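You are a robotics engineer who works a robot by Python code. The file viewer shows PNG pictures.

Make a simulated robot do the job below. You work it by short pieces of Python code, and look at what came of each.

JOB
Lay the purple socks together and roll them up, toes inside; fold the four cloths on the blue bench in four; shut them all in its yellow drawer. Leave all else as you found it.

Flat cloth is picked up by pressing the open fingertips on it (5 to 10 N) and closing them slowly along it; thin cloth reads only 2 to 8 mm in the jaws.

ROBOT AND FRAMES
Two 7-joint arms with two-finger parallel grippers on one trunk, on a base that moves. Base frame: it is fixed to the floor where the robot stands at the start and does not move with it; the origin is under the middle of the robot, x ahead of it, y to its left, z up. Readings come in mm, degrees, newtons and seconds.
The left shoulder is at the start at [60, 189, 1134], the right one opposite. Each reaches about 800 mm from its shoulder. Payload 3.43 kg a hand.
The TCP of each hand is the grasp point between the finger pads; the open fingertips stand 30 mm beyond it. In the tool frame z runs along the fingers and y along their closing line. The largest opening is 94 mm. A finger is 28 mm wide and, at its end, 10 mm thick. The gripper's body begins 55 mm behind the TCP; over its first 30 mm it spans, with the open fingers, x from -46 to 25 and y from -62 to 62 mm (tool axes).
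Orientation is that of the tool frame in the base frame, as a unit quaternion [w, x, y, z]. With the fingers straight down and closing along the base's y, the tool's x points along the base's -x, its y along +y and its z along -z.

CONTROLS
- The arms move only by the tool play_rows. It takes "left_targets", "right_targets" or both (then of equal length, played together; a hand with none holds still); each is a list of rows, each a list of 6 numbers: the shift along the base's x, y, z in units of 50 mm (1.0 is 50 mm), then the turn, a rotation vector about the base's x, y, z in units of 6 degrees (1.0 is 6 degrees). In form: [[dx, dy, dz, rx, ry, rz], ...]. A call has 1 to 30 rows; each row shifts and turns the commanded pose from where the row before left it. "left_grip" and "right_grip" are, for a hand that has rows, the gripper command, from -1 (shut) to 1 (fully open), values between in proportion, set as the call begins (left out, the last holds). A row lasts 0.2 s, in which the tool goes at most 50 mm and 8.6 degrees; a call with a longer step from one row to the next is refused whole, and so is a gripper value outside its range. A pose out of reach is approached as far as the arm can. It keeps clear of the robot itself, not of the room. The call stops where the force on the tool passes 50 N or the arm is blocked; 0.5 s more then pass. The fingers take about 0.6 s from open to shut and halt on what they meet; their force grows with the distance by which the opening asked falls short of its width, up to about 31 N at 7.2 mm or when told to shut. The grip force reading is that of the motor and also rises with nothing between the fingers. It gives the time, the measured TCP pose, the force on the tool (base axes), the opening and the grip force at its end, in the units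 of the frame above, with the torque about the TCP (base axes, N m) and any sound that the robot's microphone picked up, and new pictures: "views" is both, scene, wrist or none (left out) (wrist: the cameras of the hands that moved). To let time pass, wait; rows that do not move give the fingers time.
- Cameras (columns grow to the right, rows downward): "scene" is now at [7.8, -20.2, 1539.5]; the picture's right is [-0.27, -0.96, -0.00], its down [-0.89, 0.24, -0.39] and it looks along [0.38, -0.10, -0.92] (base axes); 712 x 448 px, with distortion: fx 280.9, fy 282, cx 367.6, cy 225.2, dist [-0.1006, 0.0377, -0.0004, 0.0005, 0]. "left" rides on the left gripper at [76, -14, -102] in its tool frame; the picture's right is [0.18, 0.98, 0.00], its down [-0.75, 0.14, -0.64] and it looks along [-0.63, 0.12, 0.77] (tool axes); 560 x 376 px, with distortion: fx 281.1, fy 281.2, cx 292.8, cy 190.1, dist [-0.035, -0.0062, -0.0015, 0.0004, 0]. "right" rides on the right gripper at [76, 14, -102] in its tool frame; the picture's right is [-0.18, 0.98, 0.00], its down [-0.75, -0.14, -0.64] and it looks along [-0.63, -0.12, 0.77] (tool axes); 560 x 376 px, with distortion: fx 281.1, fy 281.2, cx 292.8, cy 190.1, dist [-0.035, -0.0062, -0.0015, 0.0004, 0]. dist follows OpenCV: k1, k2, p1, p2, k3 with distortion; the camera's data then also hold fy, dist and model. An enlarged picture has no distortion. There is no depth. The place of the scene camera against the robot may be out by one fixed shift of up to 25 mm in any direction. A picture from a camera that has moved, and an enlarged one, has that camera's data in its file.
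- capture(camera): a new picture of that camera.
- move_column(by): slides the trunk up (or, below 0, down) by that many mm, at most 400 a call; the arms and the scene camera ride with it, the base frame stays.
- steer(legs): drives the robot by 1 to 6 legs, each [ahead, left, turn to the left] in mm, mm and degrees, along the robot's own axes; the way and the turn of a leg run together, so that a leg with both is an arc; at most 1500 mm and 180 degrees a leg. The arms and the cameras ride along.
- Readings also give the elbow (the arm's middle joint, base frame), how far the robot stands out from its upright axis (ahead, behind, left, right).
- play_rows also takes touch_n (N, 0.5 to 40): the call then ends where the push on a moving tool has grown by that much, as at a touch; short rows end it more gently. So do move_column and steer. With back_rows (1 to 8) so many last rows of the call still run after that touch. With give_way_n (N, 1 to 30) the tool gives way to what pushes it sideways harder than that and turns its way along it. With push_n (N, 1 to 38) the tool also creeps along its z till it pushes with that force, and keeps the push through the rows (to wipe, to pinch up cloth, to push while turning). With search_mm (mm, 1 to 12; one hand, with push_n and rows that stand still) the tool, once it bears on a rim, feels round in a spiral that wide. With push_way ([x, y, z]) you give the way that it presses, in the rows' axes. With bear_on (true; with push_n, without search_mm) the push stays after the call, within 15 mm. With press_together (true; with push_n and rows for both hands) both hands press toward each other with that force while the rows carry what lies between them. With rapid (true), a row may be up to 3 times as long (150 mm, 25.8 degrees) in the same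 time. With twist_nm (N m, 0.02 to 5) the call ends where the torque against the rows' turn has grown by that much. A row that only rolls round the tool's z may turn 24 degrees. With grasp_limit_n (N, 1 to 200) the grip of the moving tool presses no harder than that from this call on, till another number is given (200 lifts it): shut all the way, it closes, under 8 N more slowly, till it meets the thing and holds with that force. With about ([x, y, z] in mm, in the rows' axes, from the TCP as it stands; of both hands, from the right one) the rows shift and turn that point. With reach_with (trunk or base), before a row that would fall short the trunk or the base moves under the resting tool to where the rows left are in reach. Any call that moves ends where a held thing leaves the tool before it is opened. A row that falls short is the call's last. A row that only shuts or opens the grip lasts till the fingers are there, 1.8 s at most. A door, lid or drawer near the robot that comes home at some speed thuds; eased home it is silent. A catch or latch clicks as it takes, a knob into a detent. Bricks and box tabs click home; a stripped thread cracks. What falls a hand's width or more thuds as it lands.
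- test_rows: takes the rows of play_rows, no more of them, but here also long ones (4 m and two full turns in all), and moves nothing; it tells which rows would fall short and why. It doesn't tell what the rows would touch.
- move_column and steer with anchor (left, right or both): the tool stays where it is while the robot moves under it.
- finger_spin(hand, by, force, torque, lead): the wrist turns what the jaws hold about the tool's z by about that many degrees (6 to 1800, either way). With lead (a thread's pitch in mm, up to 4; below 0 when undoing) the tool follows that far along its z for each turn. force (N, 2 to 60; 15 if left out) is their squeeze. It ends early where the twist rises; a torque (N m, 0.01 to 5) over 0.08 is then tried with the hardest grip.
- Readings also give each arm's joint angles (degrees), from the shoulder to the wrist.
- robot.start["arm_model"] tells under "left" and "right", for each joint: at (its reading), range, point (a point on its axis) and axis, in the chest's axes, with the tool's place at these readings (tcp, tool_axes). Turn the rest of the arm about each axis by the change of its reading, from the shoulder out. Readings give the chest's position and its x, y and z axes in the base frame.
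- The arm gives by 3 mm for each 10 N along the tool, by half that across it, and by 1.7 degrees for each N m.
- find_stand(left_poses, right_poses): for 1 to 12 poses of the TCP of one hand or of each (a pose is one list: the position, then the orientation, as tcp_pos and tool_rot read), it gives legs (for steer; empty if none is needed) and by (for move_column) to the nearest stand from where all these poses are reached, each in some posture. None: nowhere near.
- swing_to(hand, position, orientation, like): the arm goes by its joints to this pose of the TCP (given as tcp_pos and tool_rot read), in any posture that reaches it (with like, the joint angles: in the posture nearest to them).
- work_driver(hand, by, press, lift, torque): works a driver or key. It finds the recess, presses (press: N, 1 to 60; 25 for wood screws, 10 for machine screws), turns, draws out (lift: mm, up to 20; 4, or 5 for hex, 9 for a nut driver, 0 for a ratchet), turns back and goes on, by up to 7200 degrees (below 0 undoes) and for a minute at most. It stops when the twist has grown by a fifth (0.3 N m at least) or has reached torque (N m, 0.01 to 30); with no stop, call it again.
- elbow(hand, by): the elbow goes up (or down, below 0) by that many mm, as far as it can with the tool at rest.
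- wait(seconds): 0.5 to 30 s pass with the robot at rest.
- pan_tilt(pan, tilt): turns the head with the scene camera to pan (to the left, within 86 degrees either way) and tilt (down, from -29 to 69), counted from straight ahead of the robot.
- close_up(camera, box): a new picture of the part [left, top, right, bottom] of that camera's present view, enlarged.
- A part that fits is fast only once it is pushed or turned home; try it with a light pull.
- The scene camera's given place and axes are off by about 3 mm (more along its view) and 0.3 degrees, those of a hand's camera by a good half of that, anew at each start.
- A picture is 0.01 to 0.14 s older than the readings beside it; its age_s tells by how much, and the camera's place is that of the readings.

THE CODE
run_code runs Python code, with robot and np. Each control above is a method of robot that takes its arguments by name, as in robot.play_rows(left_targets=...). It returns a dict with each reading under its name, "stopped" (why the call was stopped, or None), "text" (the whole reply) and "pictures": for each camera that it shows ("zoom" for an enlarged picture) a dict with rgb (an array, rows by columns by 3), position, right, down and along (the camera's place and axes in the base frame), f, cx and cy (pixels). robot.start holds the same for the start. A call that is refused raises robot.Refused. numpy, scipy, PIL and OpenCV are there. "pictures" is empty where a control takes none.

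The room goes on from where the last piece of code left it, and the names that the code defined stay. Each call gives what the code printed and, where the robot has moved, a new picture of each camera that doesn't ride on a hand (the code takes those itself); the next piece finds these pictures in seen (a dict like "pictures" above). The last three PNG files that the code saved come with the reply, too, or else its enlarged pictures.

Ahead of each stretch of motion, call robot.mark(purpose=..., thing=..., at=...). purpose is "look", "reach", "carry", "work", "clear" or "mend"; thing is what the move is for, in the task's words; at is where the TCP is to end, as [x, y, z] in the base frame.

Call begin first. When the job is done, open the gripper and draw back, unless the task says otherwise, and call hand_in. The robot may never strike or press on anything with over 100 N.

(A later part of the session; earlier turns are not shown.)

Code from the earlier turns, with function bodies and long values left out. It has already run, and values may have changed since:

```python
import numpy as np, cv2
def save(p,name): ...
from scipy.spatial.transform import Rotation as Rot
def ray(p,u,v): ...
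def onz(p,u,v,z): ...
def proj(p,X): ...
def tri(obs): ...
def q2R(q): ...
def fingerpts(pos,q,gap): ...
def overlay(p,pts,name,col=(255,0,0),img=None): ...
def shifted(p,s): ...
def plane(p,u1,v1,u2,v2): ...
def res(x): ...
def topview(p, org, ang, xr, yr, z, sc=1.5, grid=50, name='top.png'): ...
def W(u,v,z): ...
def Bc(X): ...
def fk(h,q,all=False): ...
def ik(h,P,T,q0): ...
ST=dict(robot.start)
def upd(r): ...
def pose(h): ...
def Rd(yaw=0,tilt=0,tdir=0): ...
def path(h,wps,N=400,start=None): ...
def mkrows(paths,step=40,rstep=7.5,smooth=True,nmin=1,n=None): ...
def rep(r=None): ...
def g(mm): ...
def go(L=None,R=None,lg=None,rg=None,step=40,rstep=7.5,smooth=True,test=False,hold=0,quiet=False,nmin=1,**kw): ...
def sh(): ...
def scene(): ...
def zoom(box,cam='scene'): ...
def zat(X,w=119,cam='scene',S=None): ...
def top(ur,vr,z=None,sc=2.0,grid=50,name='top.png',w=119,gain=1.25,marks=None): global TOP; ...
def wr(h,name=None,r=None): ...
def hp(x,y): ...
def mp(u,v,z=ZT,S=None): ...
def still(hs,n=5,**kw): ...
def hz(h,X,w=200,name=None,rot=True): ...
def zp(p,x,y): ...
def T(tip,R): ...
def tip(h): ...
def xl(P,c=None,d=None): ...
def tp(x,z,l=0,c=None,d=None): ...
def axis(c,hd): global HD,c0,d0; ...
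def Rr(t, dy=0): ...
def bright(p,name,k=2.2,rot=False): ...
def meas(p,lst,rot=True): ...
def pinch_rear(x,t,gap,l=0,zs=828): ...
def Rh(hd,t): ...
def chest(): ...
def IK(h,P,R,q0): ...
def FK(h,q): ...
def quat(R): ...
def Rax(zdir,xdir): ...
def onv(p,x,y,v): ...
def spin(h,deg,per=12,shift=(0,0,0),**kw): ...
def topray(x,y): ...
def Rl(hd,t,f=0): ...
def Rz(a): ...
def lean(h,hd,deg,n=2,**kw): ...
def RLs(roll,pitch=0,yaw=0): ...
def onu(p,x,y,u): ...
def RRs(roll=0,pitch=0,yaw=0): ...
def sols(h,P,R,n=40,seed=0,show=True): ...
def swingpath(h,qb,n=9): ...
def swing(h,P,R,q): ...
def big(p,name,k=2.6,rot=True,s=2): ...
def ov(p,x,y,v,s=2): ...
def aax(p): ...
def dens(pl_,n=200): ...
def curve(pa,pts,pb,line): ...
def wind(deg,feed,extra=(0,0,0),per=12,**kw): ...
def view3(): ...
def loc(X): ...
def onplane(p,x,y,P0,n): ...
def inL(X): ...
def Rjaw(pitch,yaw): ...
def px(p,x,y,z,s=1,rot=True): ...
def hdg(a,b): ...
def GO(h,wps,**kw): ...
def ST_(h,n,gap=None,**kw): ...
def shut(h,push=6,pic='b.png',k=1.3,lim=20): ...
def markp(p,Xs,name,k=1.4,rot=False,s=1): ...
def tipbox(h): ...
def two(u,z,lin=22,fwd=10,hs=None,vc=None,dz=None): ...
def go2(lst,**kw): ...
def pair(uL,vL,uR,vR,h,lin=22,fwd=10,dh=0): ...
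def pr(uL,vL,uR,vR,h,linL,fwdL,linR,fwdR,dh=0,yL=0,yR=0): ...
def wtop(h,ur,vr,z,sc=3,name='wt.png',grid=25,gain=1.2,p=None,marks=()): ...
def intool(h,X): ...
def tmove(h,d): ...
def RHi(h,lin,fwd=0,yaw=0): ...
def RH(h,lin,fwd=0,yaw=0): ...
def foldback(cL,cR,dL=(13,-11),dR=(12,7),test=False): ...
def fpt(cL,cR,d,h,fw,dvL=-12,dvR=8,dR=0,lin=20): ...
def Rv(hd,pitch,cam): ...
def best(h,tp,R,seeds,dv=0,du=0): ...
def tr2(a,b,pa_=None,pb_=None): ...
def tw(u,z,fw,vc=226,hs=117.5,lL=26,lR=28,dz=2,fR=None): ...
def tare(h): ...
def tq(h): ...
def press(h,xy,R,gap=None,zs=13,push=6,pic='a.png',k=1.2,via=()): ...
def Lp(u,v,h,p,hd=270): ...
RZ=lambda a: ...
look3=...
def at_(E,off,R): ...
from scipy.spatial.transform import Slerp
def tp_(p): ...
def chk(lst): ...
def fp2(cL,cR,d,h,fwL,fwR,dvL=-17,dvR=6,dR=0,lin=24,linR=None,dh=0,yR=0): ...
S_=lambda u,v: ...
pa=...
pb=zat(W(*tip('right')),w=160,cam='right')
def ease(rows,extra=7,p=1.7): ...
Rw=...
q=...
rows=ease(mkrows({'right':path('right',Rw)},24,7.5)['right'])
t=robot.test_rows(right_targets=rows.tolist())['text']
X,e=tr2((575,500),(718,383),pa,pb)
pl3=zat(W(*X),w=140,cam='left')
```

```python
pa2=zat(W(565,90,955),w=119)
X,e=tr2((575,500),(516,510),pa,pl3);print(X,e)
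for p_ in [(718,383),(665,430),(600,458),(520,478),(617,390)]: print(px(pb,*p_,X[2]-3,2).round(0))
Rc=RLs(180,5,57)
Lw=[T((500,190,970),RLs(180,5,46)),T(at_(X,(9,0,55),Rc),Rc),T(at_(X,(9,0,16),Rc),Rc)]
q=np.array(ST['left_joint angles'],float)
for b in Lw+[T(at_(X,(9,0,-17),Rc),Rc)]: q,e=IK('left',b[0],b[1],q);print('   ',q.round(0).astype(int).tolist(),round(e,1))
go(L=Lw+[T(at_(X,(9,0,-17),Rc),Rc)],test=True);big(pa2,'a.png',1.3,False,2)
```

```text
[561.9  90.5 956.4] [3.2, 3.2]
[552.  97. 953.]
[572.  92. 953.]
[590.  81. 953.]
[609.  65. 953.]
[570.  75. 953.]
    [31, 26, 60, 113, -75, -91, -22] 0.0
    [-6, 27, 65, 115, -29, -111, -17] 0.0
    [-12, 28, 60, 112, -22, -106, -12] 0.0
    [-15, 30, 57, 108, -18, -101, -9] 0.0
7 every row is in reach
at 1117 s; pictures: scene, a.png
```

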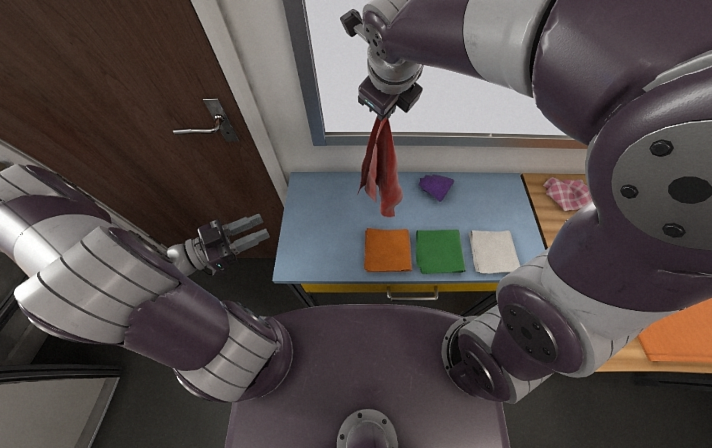

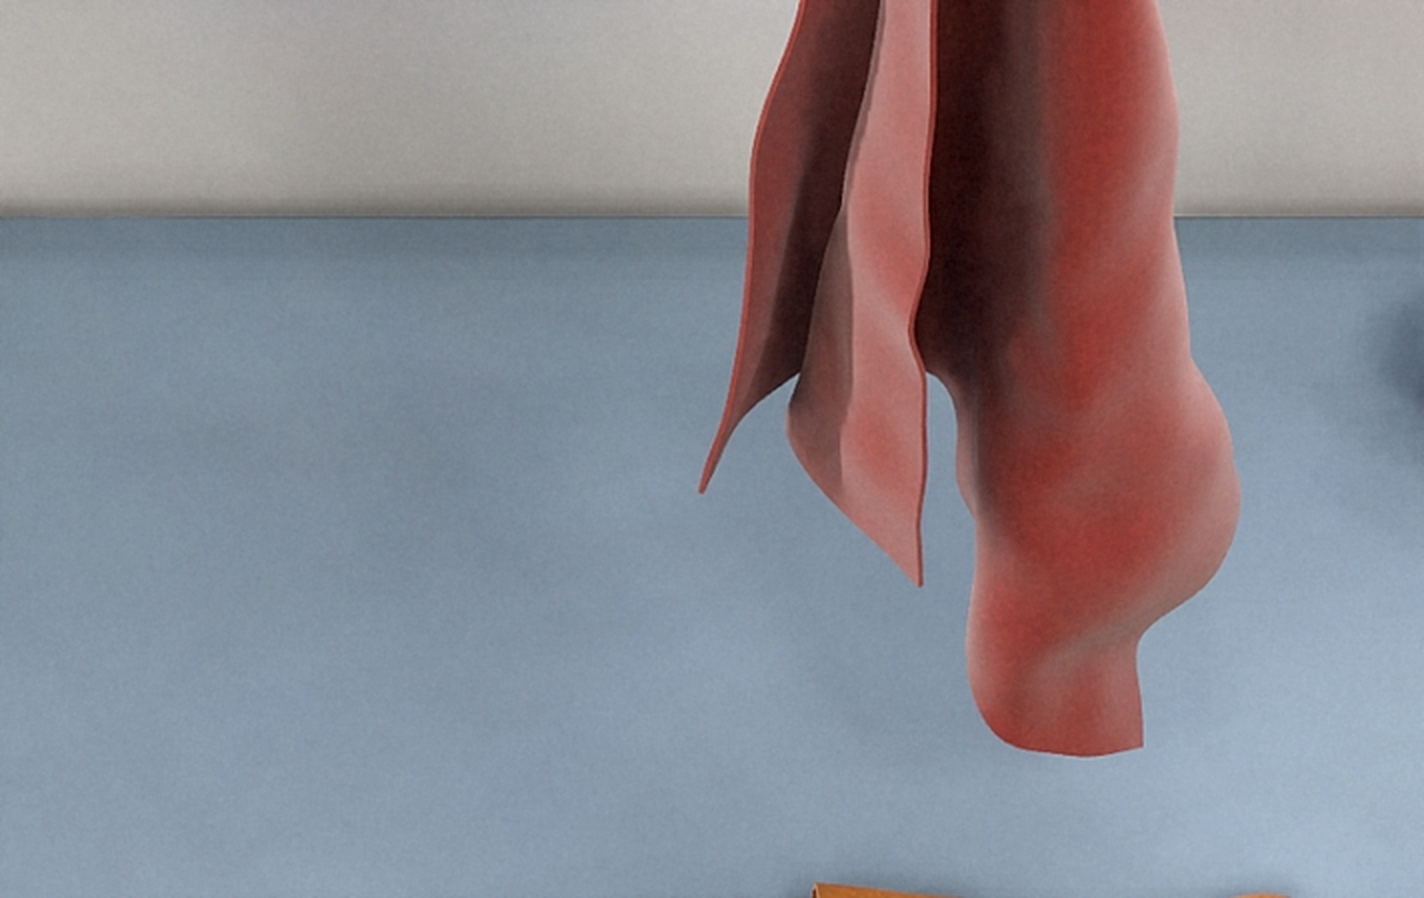

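```python
X=np.array([556,94,956.]);Rc=RLs(180,5,54)
Lw=[T((490,200,970),RLs(180,5,43)),T(at_(X,(9,0,60),Rc),RLs(180,5,51)),T(at_(X,(9,0,22),Rc),Rc)]
robot.mark(purpose='reach',thing='red cloth, second corner',at=T(at_(X,(7,0,-17),Rc),Rc)[0].tolist())
r=go(L=Lw,step=22,hold=3)
pl2=zat(W(*X),w=240,cam='left');pa=zat(W(*X),w=119);pl4=zat(W(*X),w=240,cam='left')
big(pl2,'b.png',1.5,True,2);big(pa,'a.png',1.3,False,2);big(pl4,'c.png',1.5,True,2)
```

```text
left: uvz [514.4 123.2 968.2] z[ 0.81 -0.59 -0.06] y[0.59 0.81 0.07] F [-0.8  0.  -0.3] gap 32.9 gf 0.0 q [-6, 27, 61, 113, -31, -105, -15]
right: uvz [ 566.1   34.  1219.5] z[ 0.51  0.01 -0.86] y[ 0.66 -0.64  0.39] F [-0.4  0.9 -1. ] gap 1.5 gf 19.1 q [-28, 8, -10, 111, -20, 45, 169]
t 1120.1 stopped None
["left joints allow a turn about the tool's z of: [160.0, -190.0]"]
at 1121 s; pictures: scene, b.png, a.png, c.png
```

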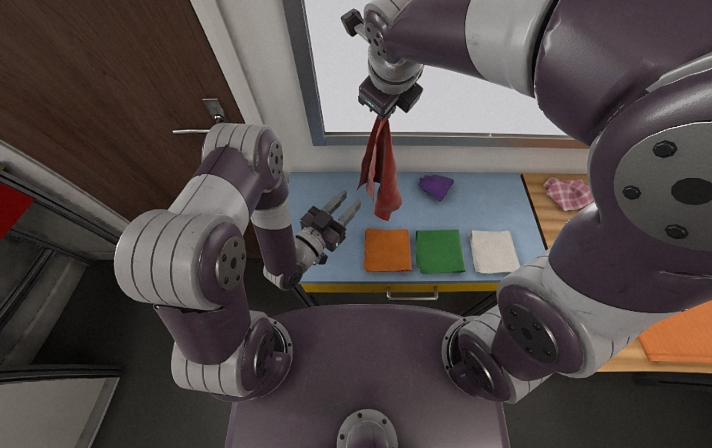

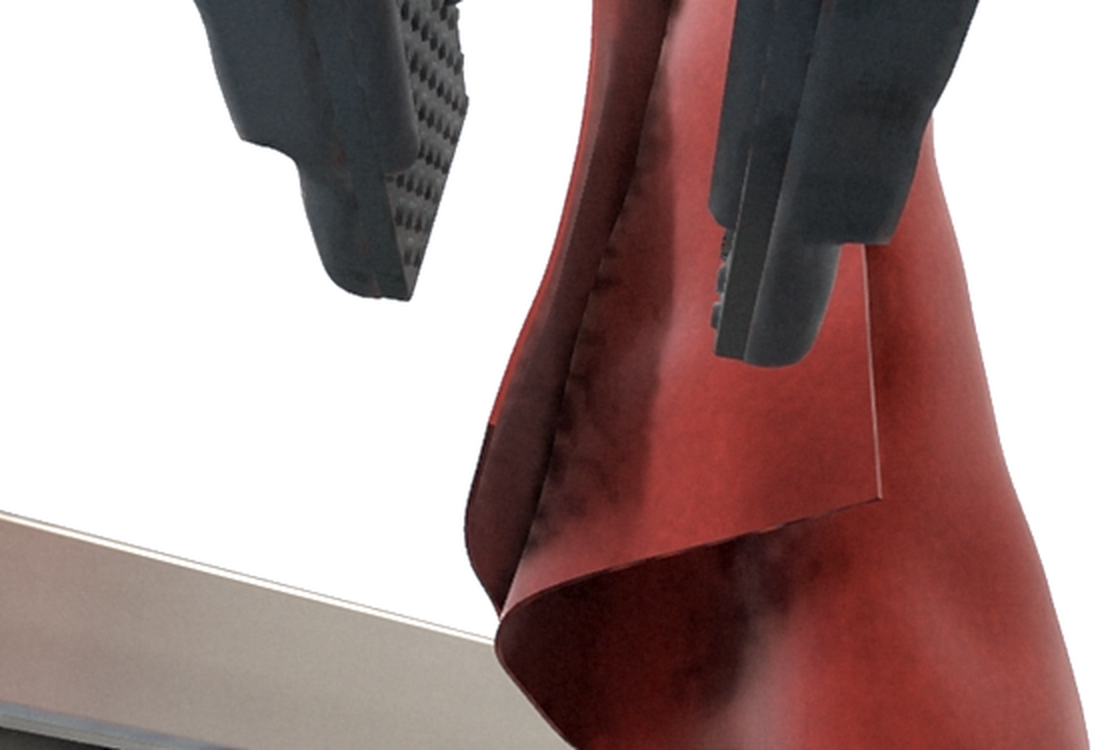

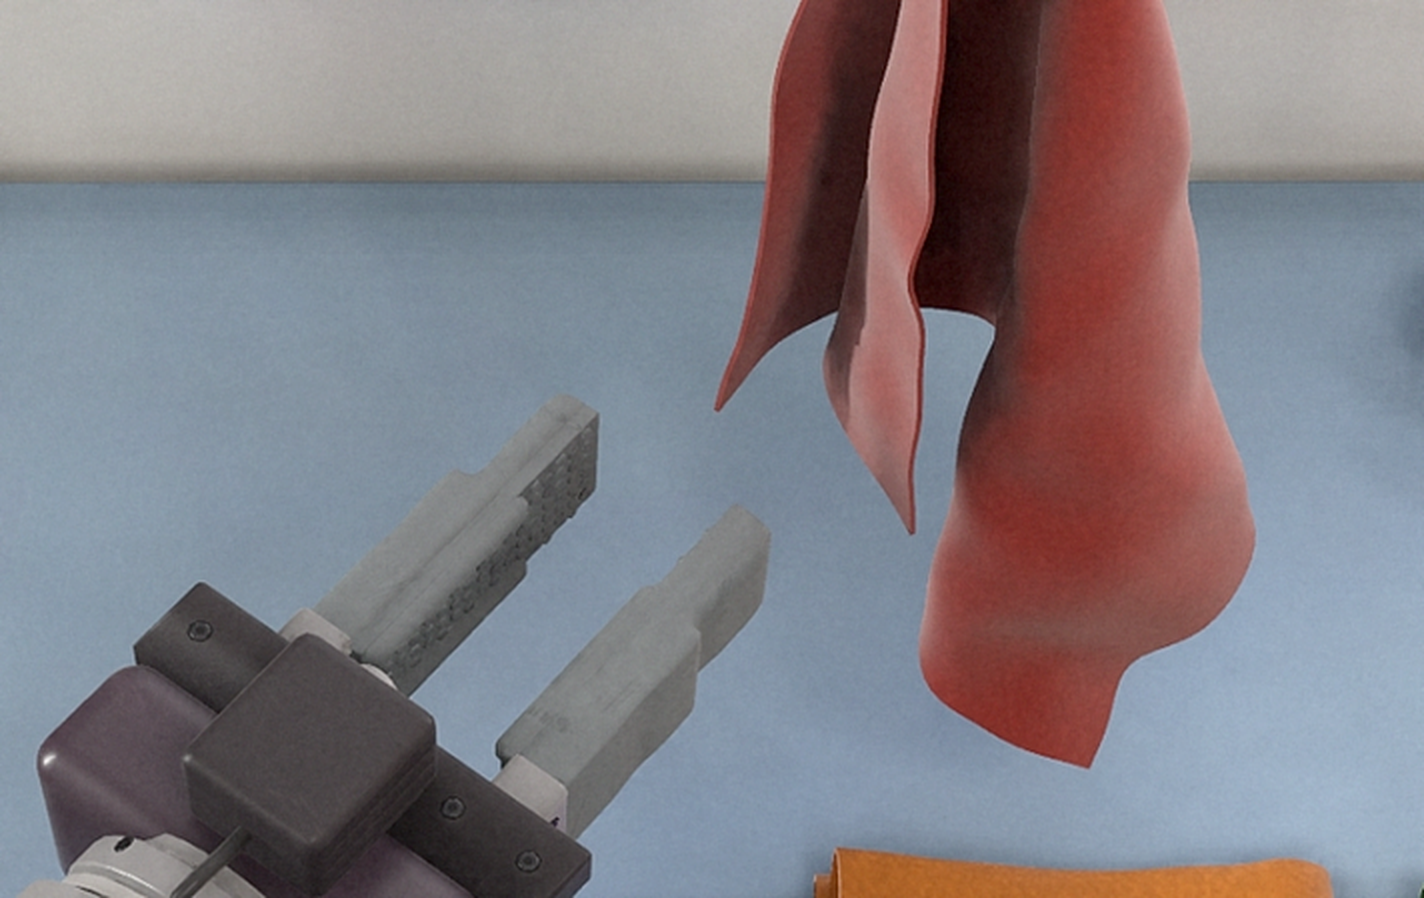

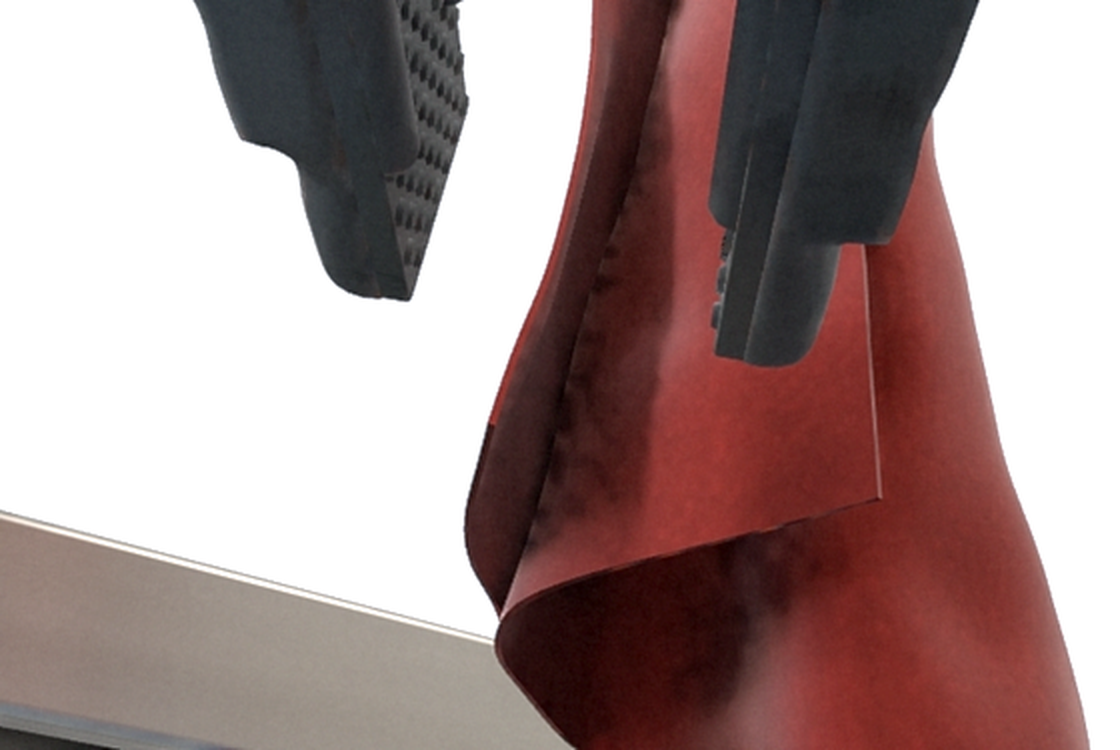

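```python
X2,e=tr2((717,410),(492,424),pa,pl2);c=intool('left',W(*X2));print(X2,e,c)
d=c-np.array([7,-3,-15]);print(d)
assert abs(d[1])<14 and abs(d[0])<10 and 25<d[2]<52
r=go(L=[tmove('left',(d[0],d[1]*.8,d[2]*.4)),tmove('left',d)],step=12,hold=1)
pl2=zat(W(*tip('left')),w=240,cam='left');big(pl2,'b.png',1.5,True,2)
pa=zat(W(*X2),w=119);big(pa,'a.png',1.3,False,2)
```

```text
[569.9  93.9 951.4] [0.8, 0.8] [13.8  7.9 33. ]
[ 6.8 10.9 48. ]
left: uvz [559.1 105.  959.1] z[ 0.81 -0.59 -0.06] y[0.59 0.81 0.07] F [-0.7  0.1 -0.4] gap 32.9 gf 0.1 q [-9, 31, 56, 106, -27, -99, -10]
right: uvz [ 566.1   33.8 1219.5] z[ 0.51  0.01 -0.86] y[ 0.66 -0.64  0.39] F [-0.   0.6 -0.6] gap 1.5 gf 18.6 q [-28, 8, -10, 111, -20, 45, 169]
t 1122.9 stopped None
["left joints allow a turn about the tool's z of: [160.0, -180.0]"]
at 1123 s; pictures: scene, b.png, a.png
```

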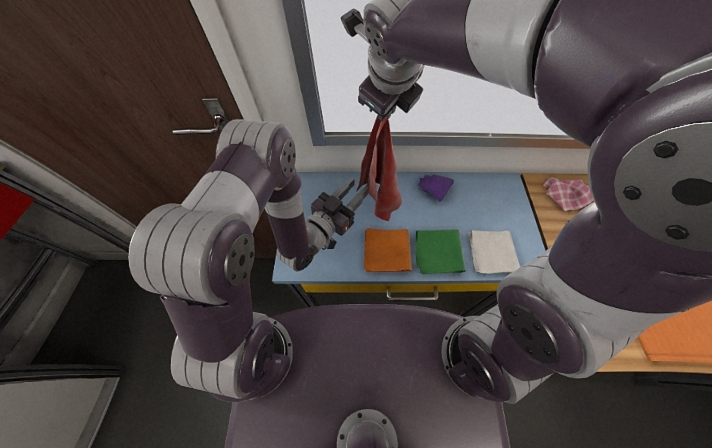

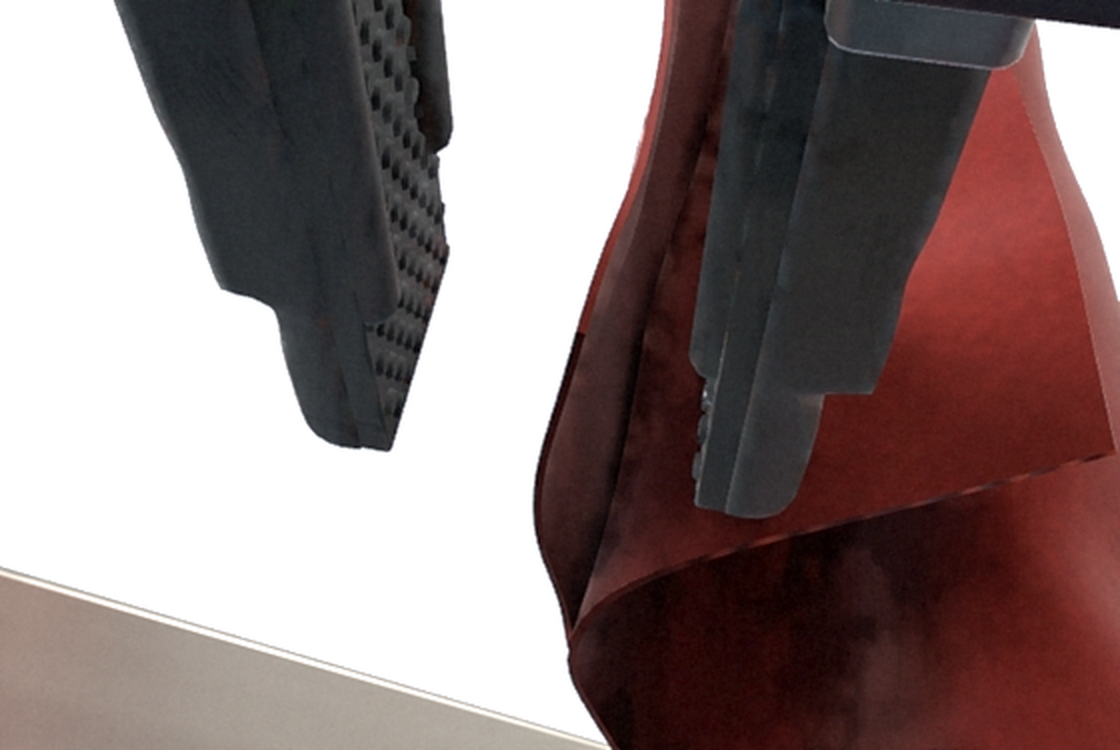

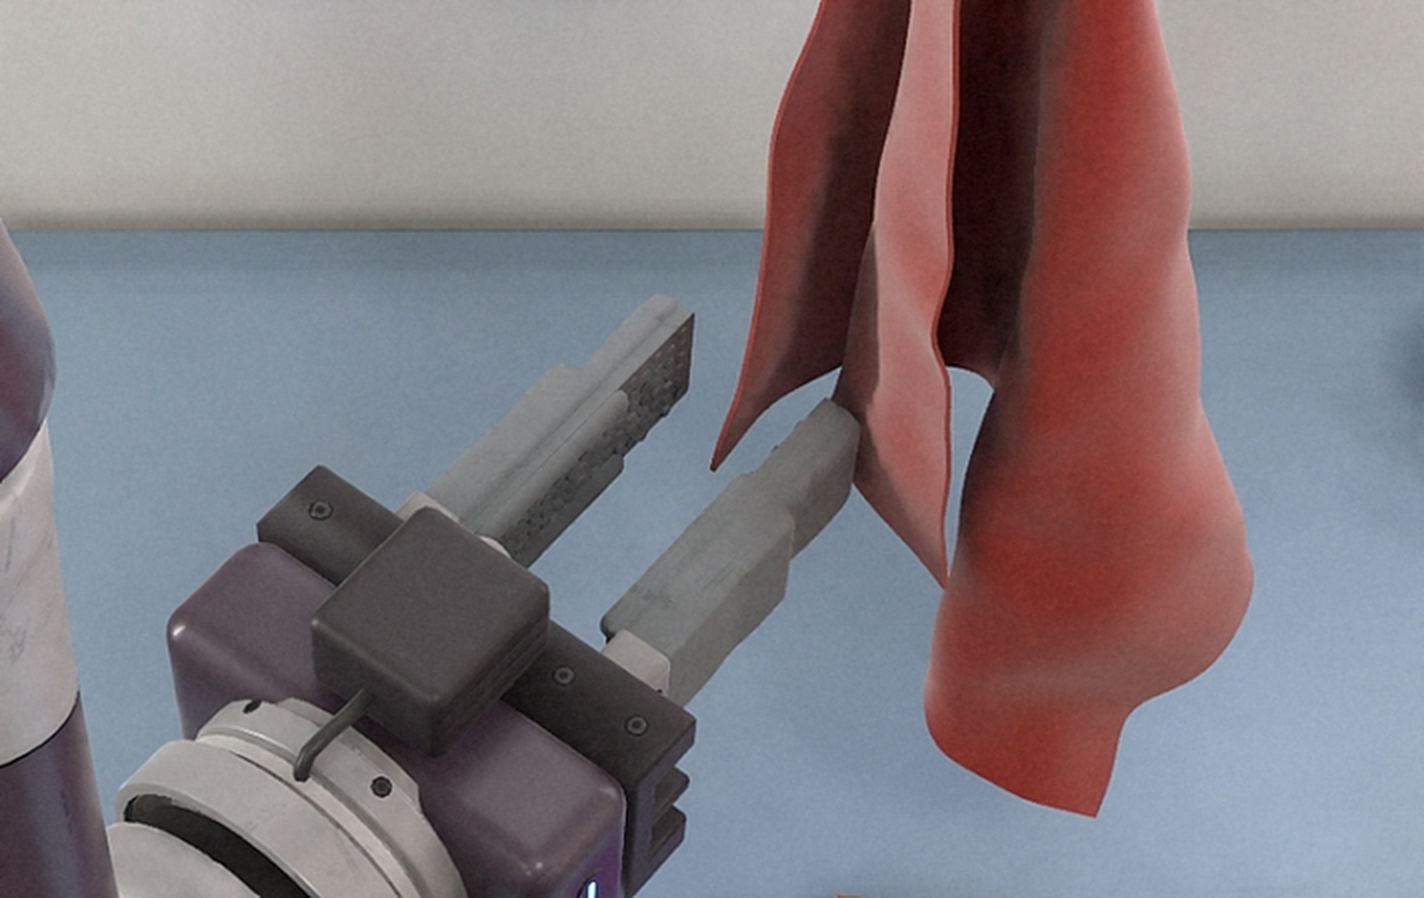

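```python
X2,e=tr2((713,469),(581,334),pa,pl2);c=intool('left',W(*X2));print(X2,e,c)
lineB=[zp(pl2,x/2,y/2) for x,y in [(575,630),(600,600),(640,578),(720,555),(850,522),(1110,455)]]
for X_,e in curve(pa,[(x/2,y/2) for x,y in [(856,482),(900,535),(945,585)]],pl2,lineB): print(Bc(X_).round(1),e,intool('left',X_))
lineB=[zp(pl2,x/2,y/2) for x,y in [(575,630),(600,550),(625,440),(645,340),(690,190),(730,20)]]
for X_,e in curve(pa,[(x/2,y/2) for x,y in [(835,395),(850,320),(870,240)]],pl2,lineB): print('sil',Bc(X_).round(1),e,intool('left',X_))
```

```text
[566.6  94.7 952.1] [0.8, 0.8] [  6.   -4.4 -17.5]
[570.5  63.4 941.2] [0.0, 0.0] [ 13.9 -28.1   4.7]
[553.9  54.1 944.9] [0.1, 0.1] [  9.4 -45.1  -3.5]
[539.7  45.4 948. ] [0.9, 0.9] [  5.6 -60.2 -10.1]
sil [600.1  68.6 934.5] [0.9, 0.9] [21.  -7.  25.8]
sil [600.8  64.7 958.9] [0.0, 0.0] [-3.7 -7.9 27.4]
sil [601.7  60.5 984.1] [0.0, 0.0] [-29.2  -9.   29.1]
at 1123 s; pictures: none, as the robot has not moved
```

```python
ST_('left',4,gap=0,grasp_limit_n=20,quiet=True);print('gap',ST['left_finger_gap'])
pl2=zat(W(*tip('left')),w=240,cam='left');big(pl2,'c.png',1.6,True,2)
k=dict(vc=216,dz=20,hs=115.5,lL=40)
Ra=pose('right')[1];Rb=RH('right',28,14);sl=Slerp([0,1],Rot.concatenate([Ra,Rb]))
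SP=[(T((585,150,975),RH('left',76,8,38)),T((575,44,1180),sl(0.25))),
    (T((575,215,1000),RH('left',64,10,18)),T((558,62,1166),sl(0.5))),
    (T((542,288,1040),RH('left',50,13,3)),T((530,85,1138),sl(0.78))),
    tw(500,1078,14,**k)]
chk(SP);t=go2(SP,test=True)['text']
if 'every row' in t and 1.2<ST['left_finger_gap']<2.5:
    robot.mark(purpose='work',thing='red cloth: spread it by two corners',at=SP[-1][0][0].tolist())
    r=go2(SP,step=24,rstep=6,hold=2)
    pa=zat(W(505,218,980),w=230);big(pa,'a.png',1.3,False,2)
    pl=robot.capture(camera='left')['pictures']['left'];big(pl,'b.png',1.3,True,2)
```

```text
gap 1.9
d 231 left [14, 24, 46, 109, -64, -75, -7] e0.0 right [-24, 7, -10, 114, -6, 39, 146] e0.0 
d 226 left [26, 23, 33, 102, -103, -67, 13] e0.0 right [-22, 6, -8, 117, 9, 37, 124] e0.0 
d 226 left [33, 18, 25, 99, -129, -71, 22] e0.0 right [-22, 5, -5, 121, 26, 35, 99] e0.0 
d 232 left [39, 8, 21, 103, -139, -72, 24] e0.0 right [-22, 5, 0, 125, 41, 33, 77] e0.0 
10 every row is in reach
left: uvz [ 494.8  351.  1100.2] z[ 0.19 -0.65 -0.74] y[0.97 0.   0.24] F [-0.5 -0.6 -0.6] gap 1.9 gf 18.9 q [39, 9, 20, 104, -139, -72, 24]
right: uvz [ 493.3   86.8 1123.5] z[ 0.22  0.47 -0.85] y[ 0.97 -0.01  0.24] F [-0.7  1.3 -0.1] gap 1.5 gf 19.2 q [-22, 5, -1, 126, 41, 33, 77]
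t 1129.3 stopped None
["left joints allow a turn about the tool's z of: [200.0, -150.0]", "right joints allow a turn about the tool's z of: [90.0, -250.0]"]
at 1131 s; pictures: scene, c.png, a.png, b.png
```

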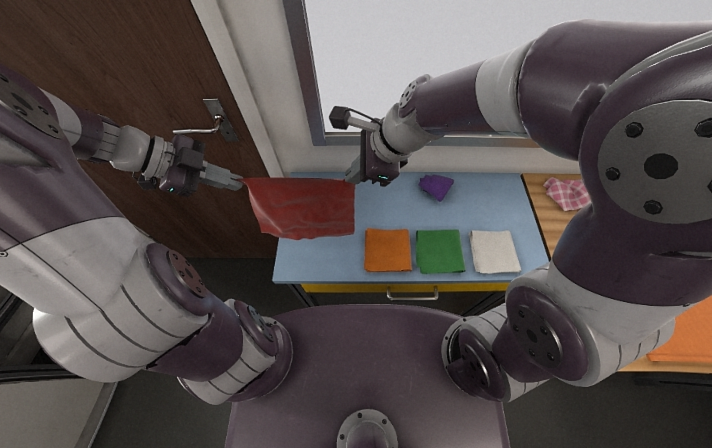

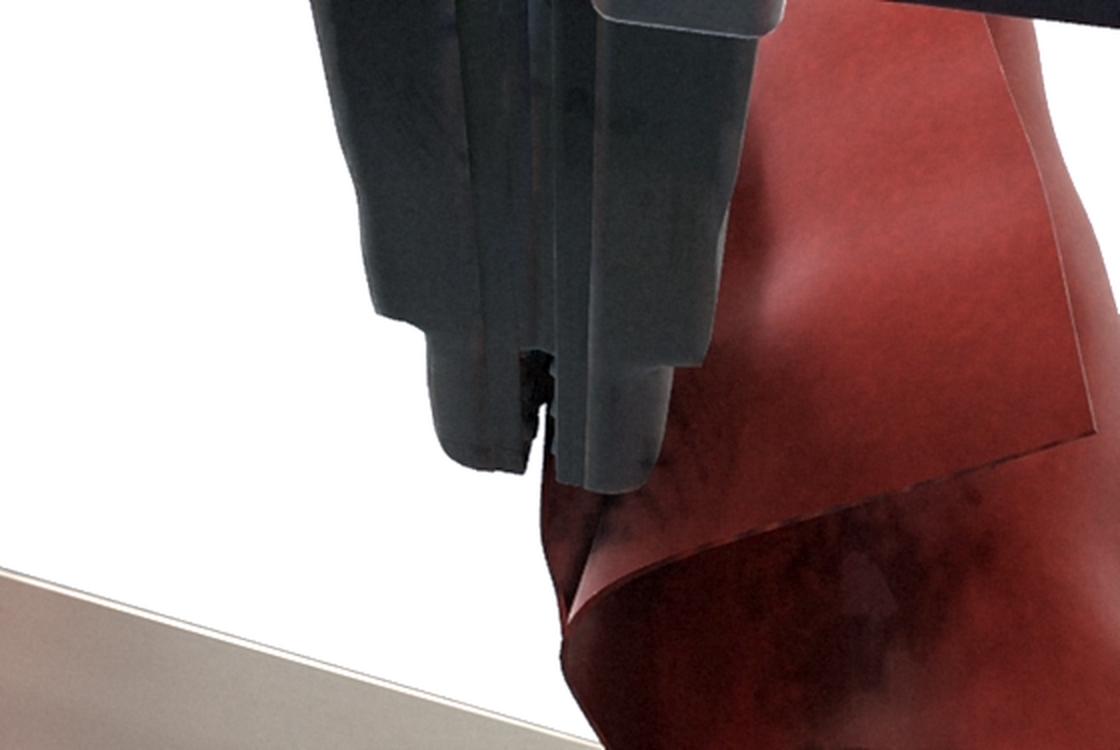

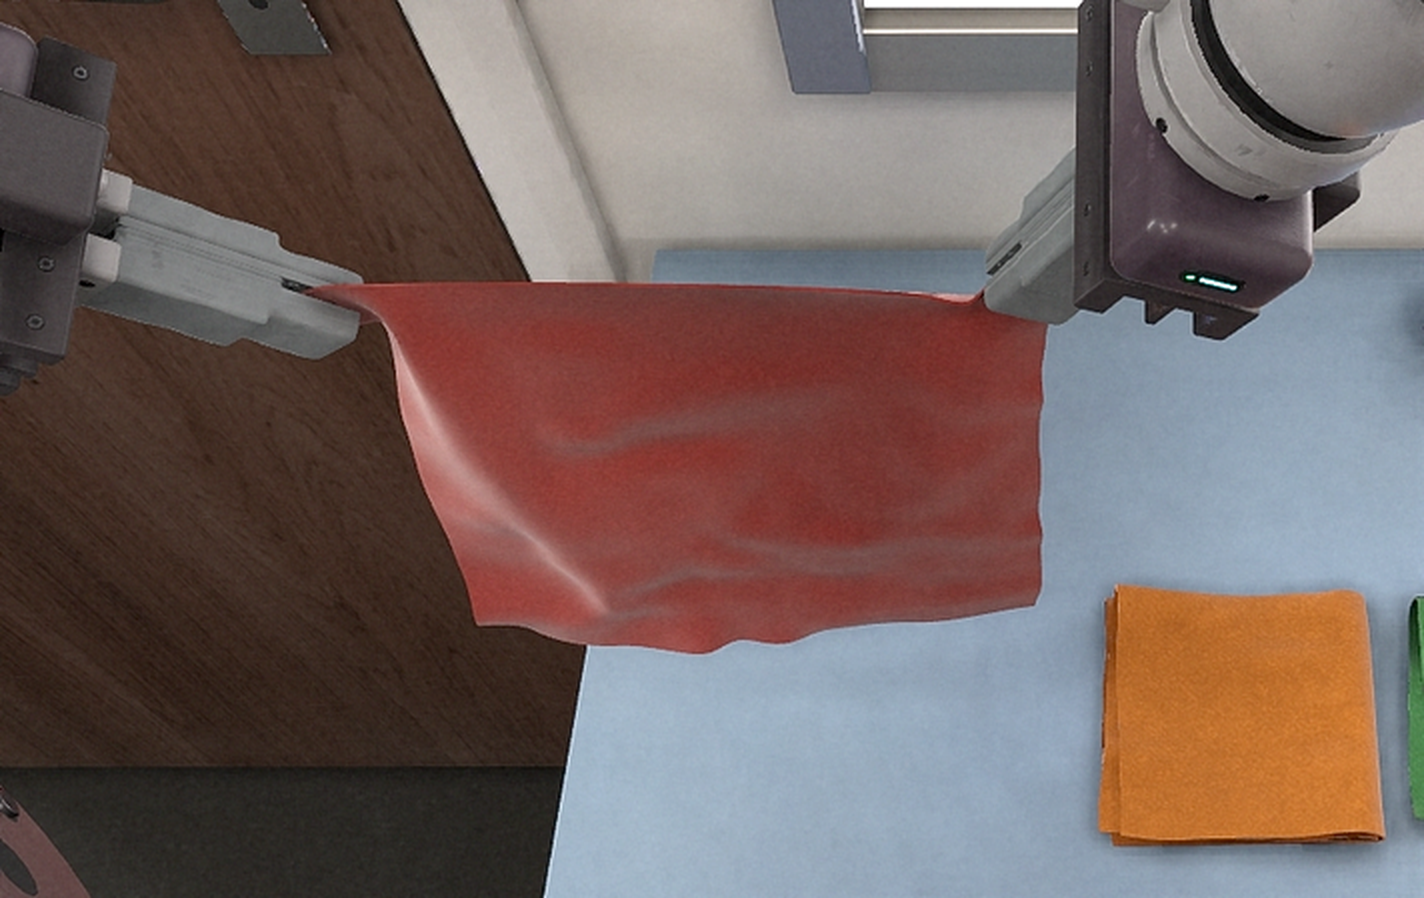

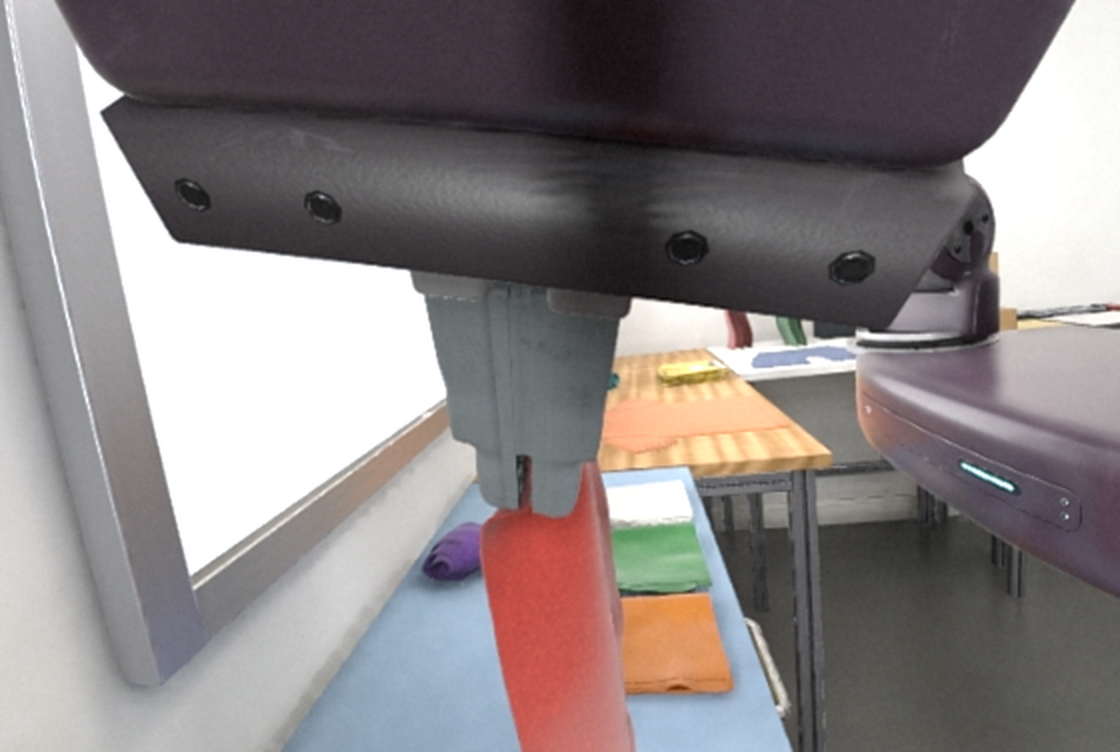

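```python
k=dict(vc=214,dz=21,hs=116,lL=40)
LAY=[tw(385,1065,6,**k),tw(362,1030,4,**k),tw(362,1008,4,**k)]
LAY2=[tw(440,1010,5,**k),tw(510,1008,6,**k),tw(600,917,8,**k)]
t=go2(LAY+LAY2,test=True)['text']
if 'every row' in t:
    robot.mark(purpose='work',thing='red cloth: lay it flat',at=LAY2[-1][0][0].tolist())
    r=go2(LAY,step=22,hold=1)
    pa=zat(W(380,218,880),w=230);big(pa,'a.png',1.3,False,2)
    pl=robot.capture(camera='left')['pictures']['left'];big(pl,'b.png',1.3,True,2)
```

```text
12 every row is in reach
left: uvz [ 360.4  349.6 1031.3] z[ 0.06 -0.64 -0.77] y[1.   0.   0.07] F [-0.5 -0.7 -0.3] gap 1.9 gf 18.9 q [53, 2, 28, 121, -151, -63, 15]
right: uvz [ 360.1   84.  1055.2] z[ 0.06  0.46 -0.88] y[1.   0.01 0.07] F [-0.6  1.5  0.1] gap 1.5 gf 19.1 q [-32, -8, 11, 144, 59, 25, 68]
t 1134.5 stopped None
["left joints allow a turn about the tool's z of: [190.0, -160.0]", "right joints allow a turn about the tool's z of: [100.0, -240.0]"]
at 1135 s; pictures: scene, a.png, b.png
```

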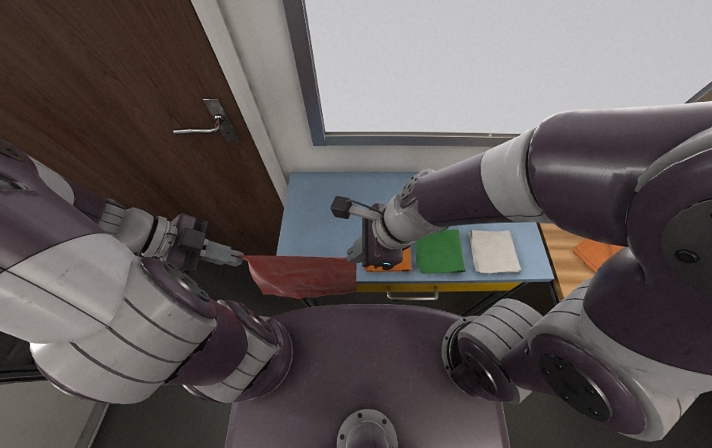

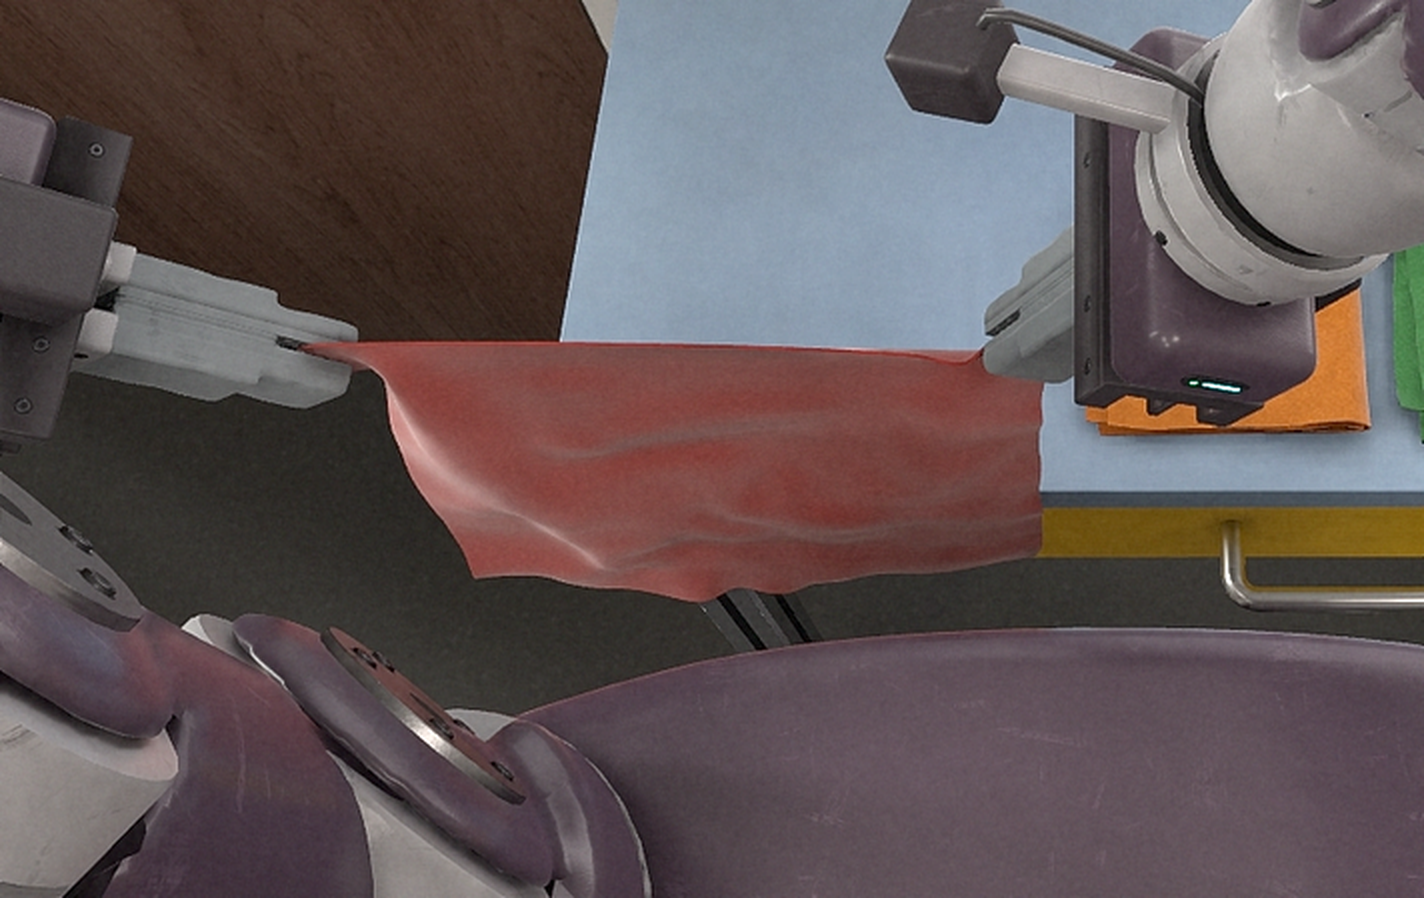

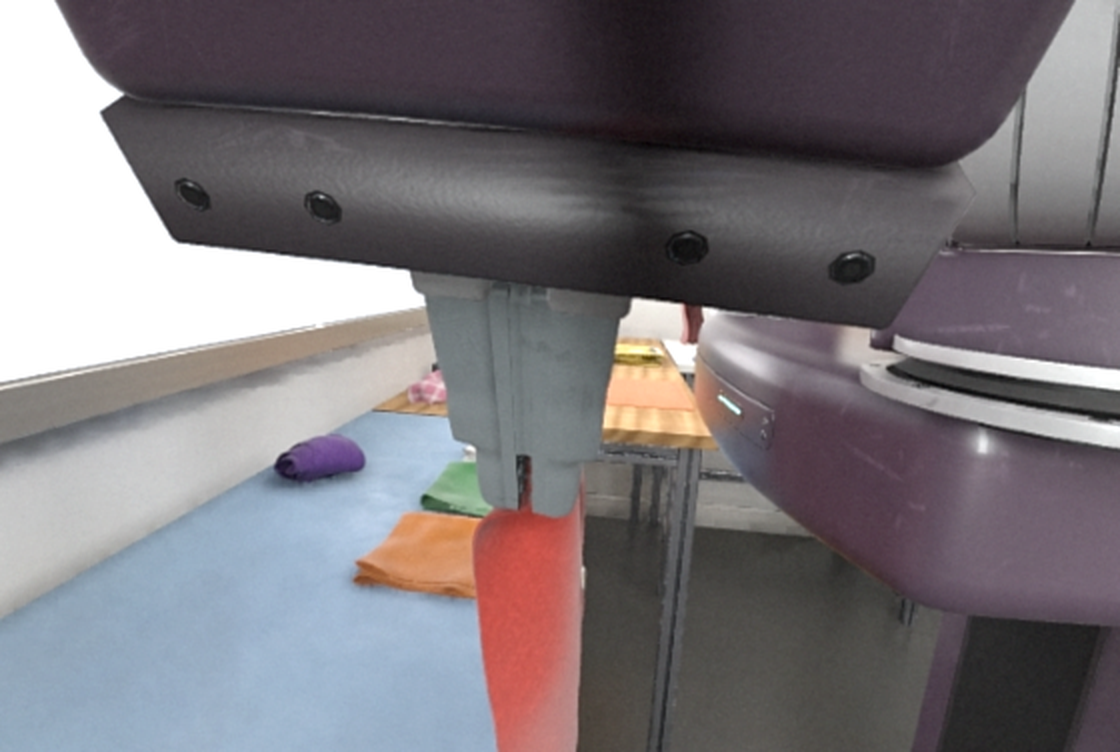

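```python
r=go2(LAY2,step=22,hold=1)
top((380,680),(40,400),z=800,sc=3,name='a.png')
pl=robot.capture(camera='left')['pictures']['left'];big(pl,'b.png',1.3,True,2)
```

```text
left: uvz [596.6 348.6 939.8] z[ 0.11 -0.64 -0.76] y[0.99 0.   0.14] F [-0.3 -0.9 -0.4] gap 1.9 gf 18.8 q [29, 41, 22, 81, -136, -61, 27]
right: uvz [596.4  84.3 964.5] z[ 0.12  0.47 -0.88] y[0.99 0.   0.13] F [-1.1  1.6  0.2] gap 1.5 gf 19.0 q [-15, 34, 12, 100, 56, 31, 55]
t 1138.4 stopped None
["left joints allow a turn about the tool's z of: [200.0, -140.0]", "right joints allow a turn about the tool's z of: [120.0, -240.0]"]
at 1139 s; pictures: scene, a.png, b.png
```

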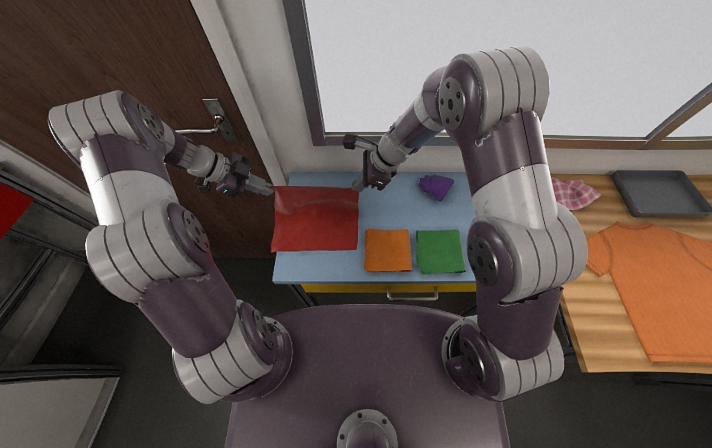

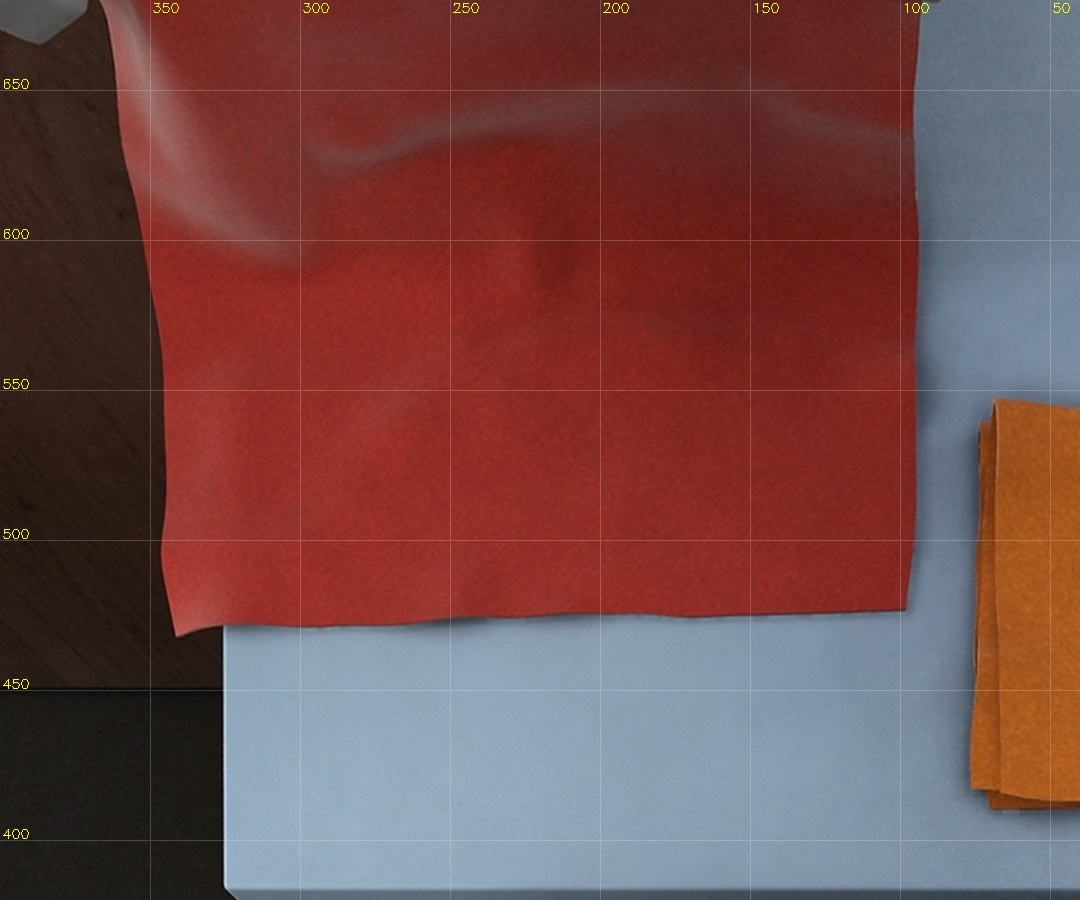

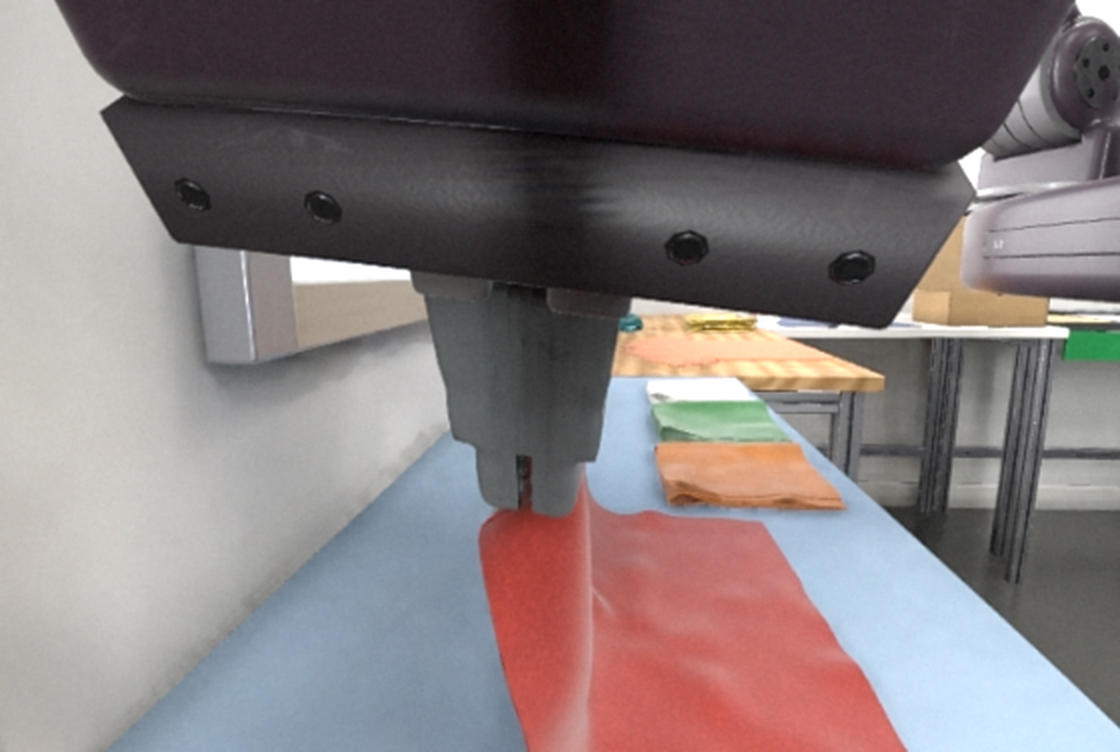

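```python
cL=(472,347);cR=(477,96)
kk=dict(dR=-6,dvL=-16,dvR=4,linR=25)
F=[fp2(cL,cR,99,96,12,12,lin=37,dh=11,**kk),fp2(cL,cR,65,62,16,16,lin=34,dh=7,**kk),fp2(cL,cR,24,19,22,22,lin=30,dh=1,**kk)]
t=go2(F,test=True)['text']
if 'every row' in t:
    robot.mark(purpose='work',thing='red cloth: first fold',at=F[-1][0][0].tolist())
    r=go2(F,step=16,hold=1)
    top((400,660),(40,400),z=802,sc=3,name='a.png')
    pl=zat(W(500,320,805),w=400,cam='left');big(pl,'b.png',1.3,True,2)
    pb=zat(W(510,105,805),w=400,cam='right');big(pb,'c.png',1.3,True,2)
```

```text
5 every row is in reach
left: uvz [485.4 346.1 839.8] z[ 0.33 -0.5  -0.8 ] y[0.93 0.01 0.37] F [-0.5 -0.1 -0.3] gap 1.9 gf 19.1 q [38, 28, 51, 95, -104, -38, -28]
right: uvz [485.5  87.2 848.4] z[ 0.33  0.43 -0.84] y[0.93 0.02 0.38] F [-0.3  1.2 -0.1] gap 1.5 gf 18.9 q [-26, -3, 88, 78, 134, 19, -21]
t 1141.9 stopped None
["left joints allow a turn about the tool's z of: [170.0, -210.0]", "right joints allow a turn about the tool's z of: [220.0, -160.0]"]
at 1142 s; pictures: scene, a.png, b.png, c.png
```

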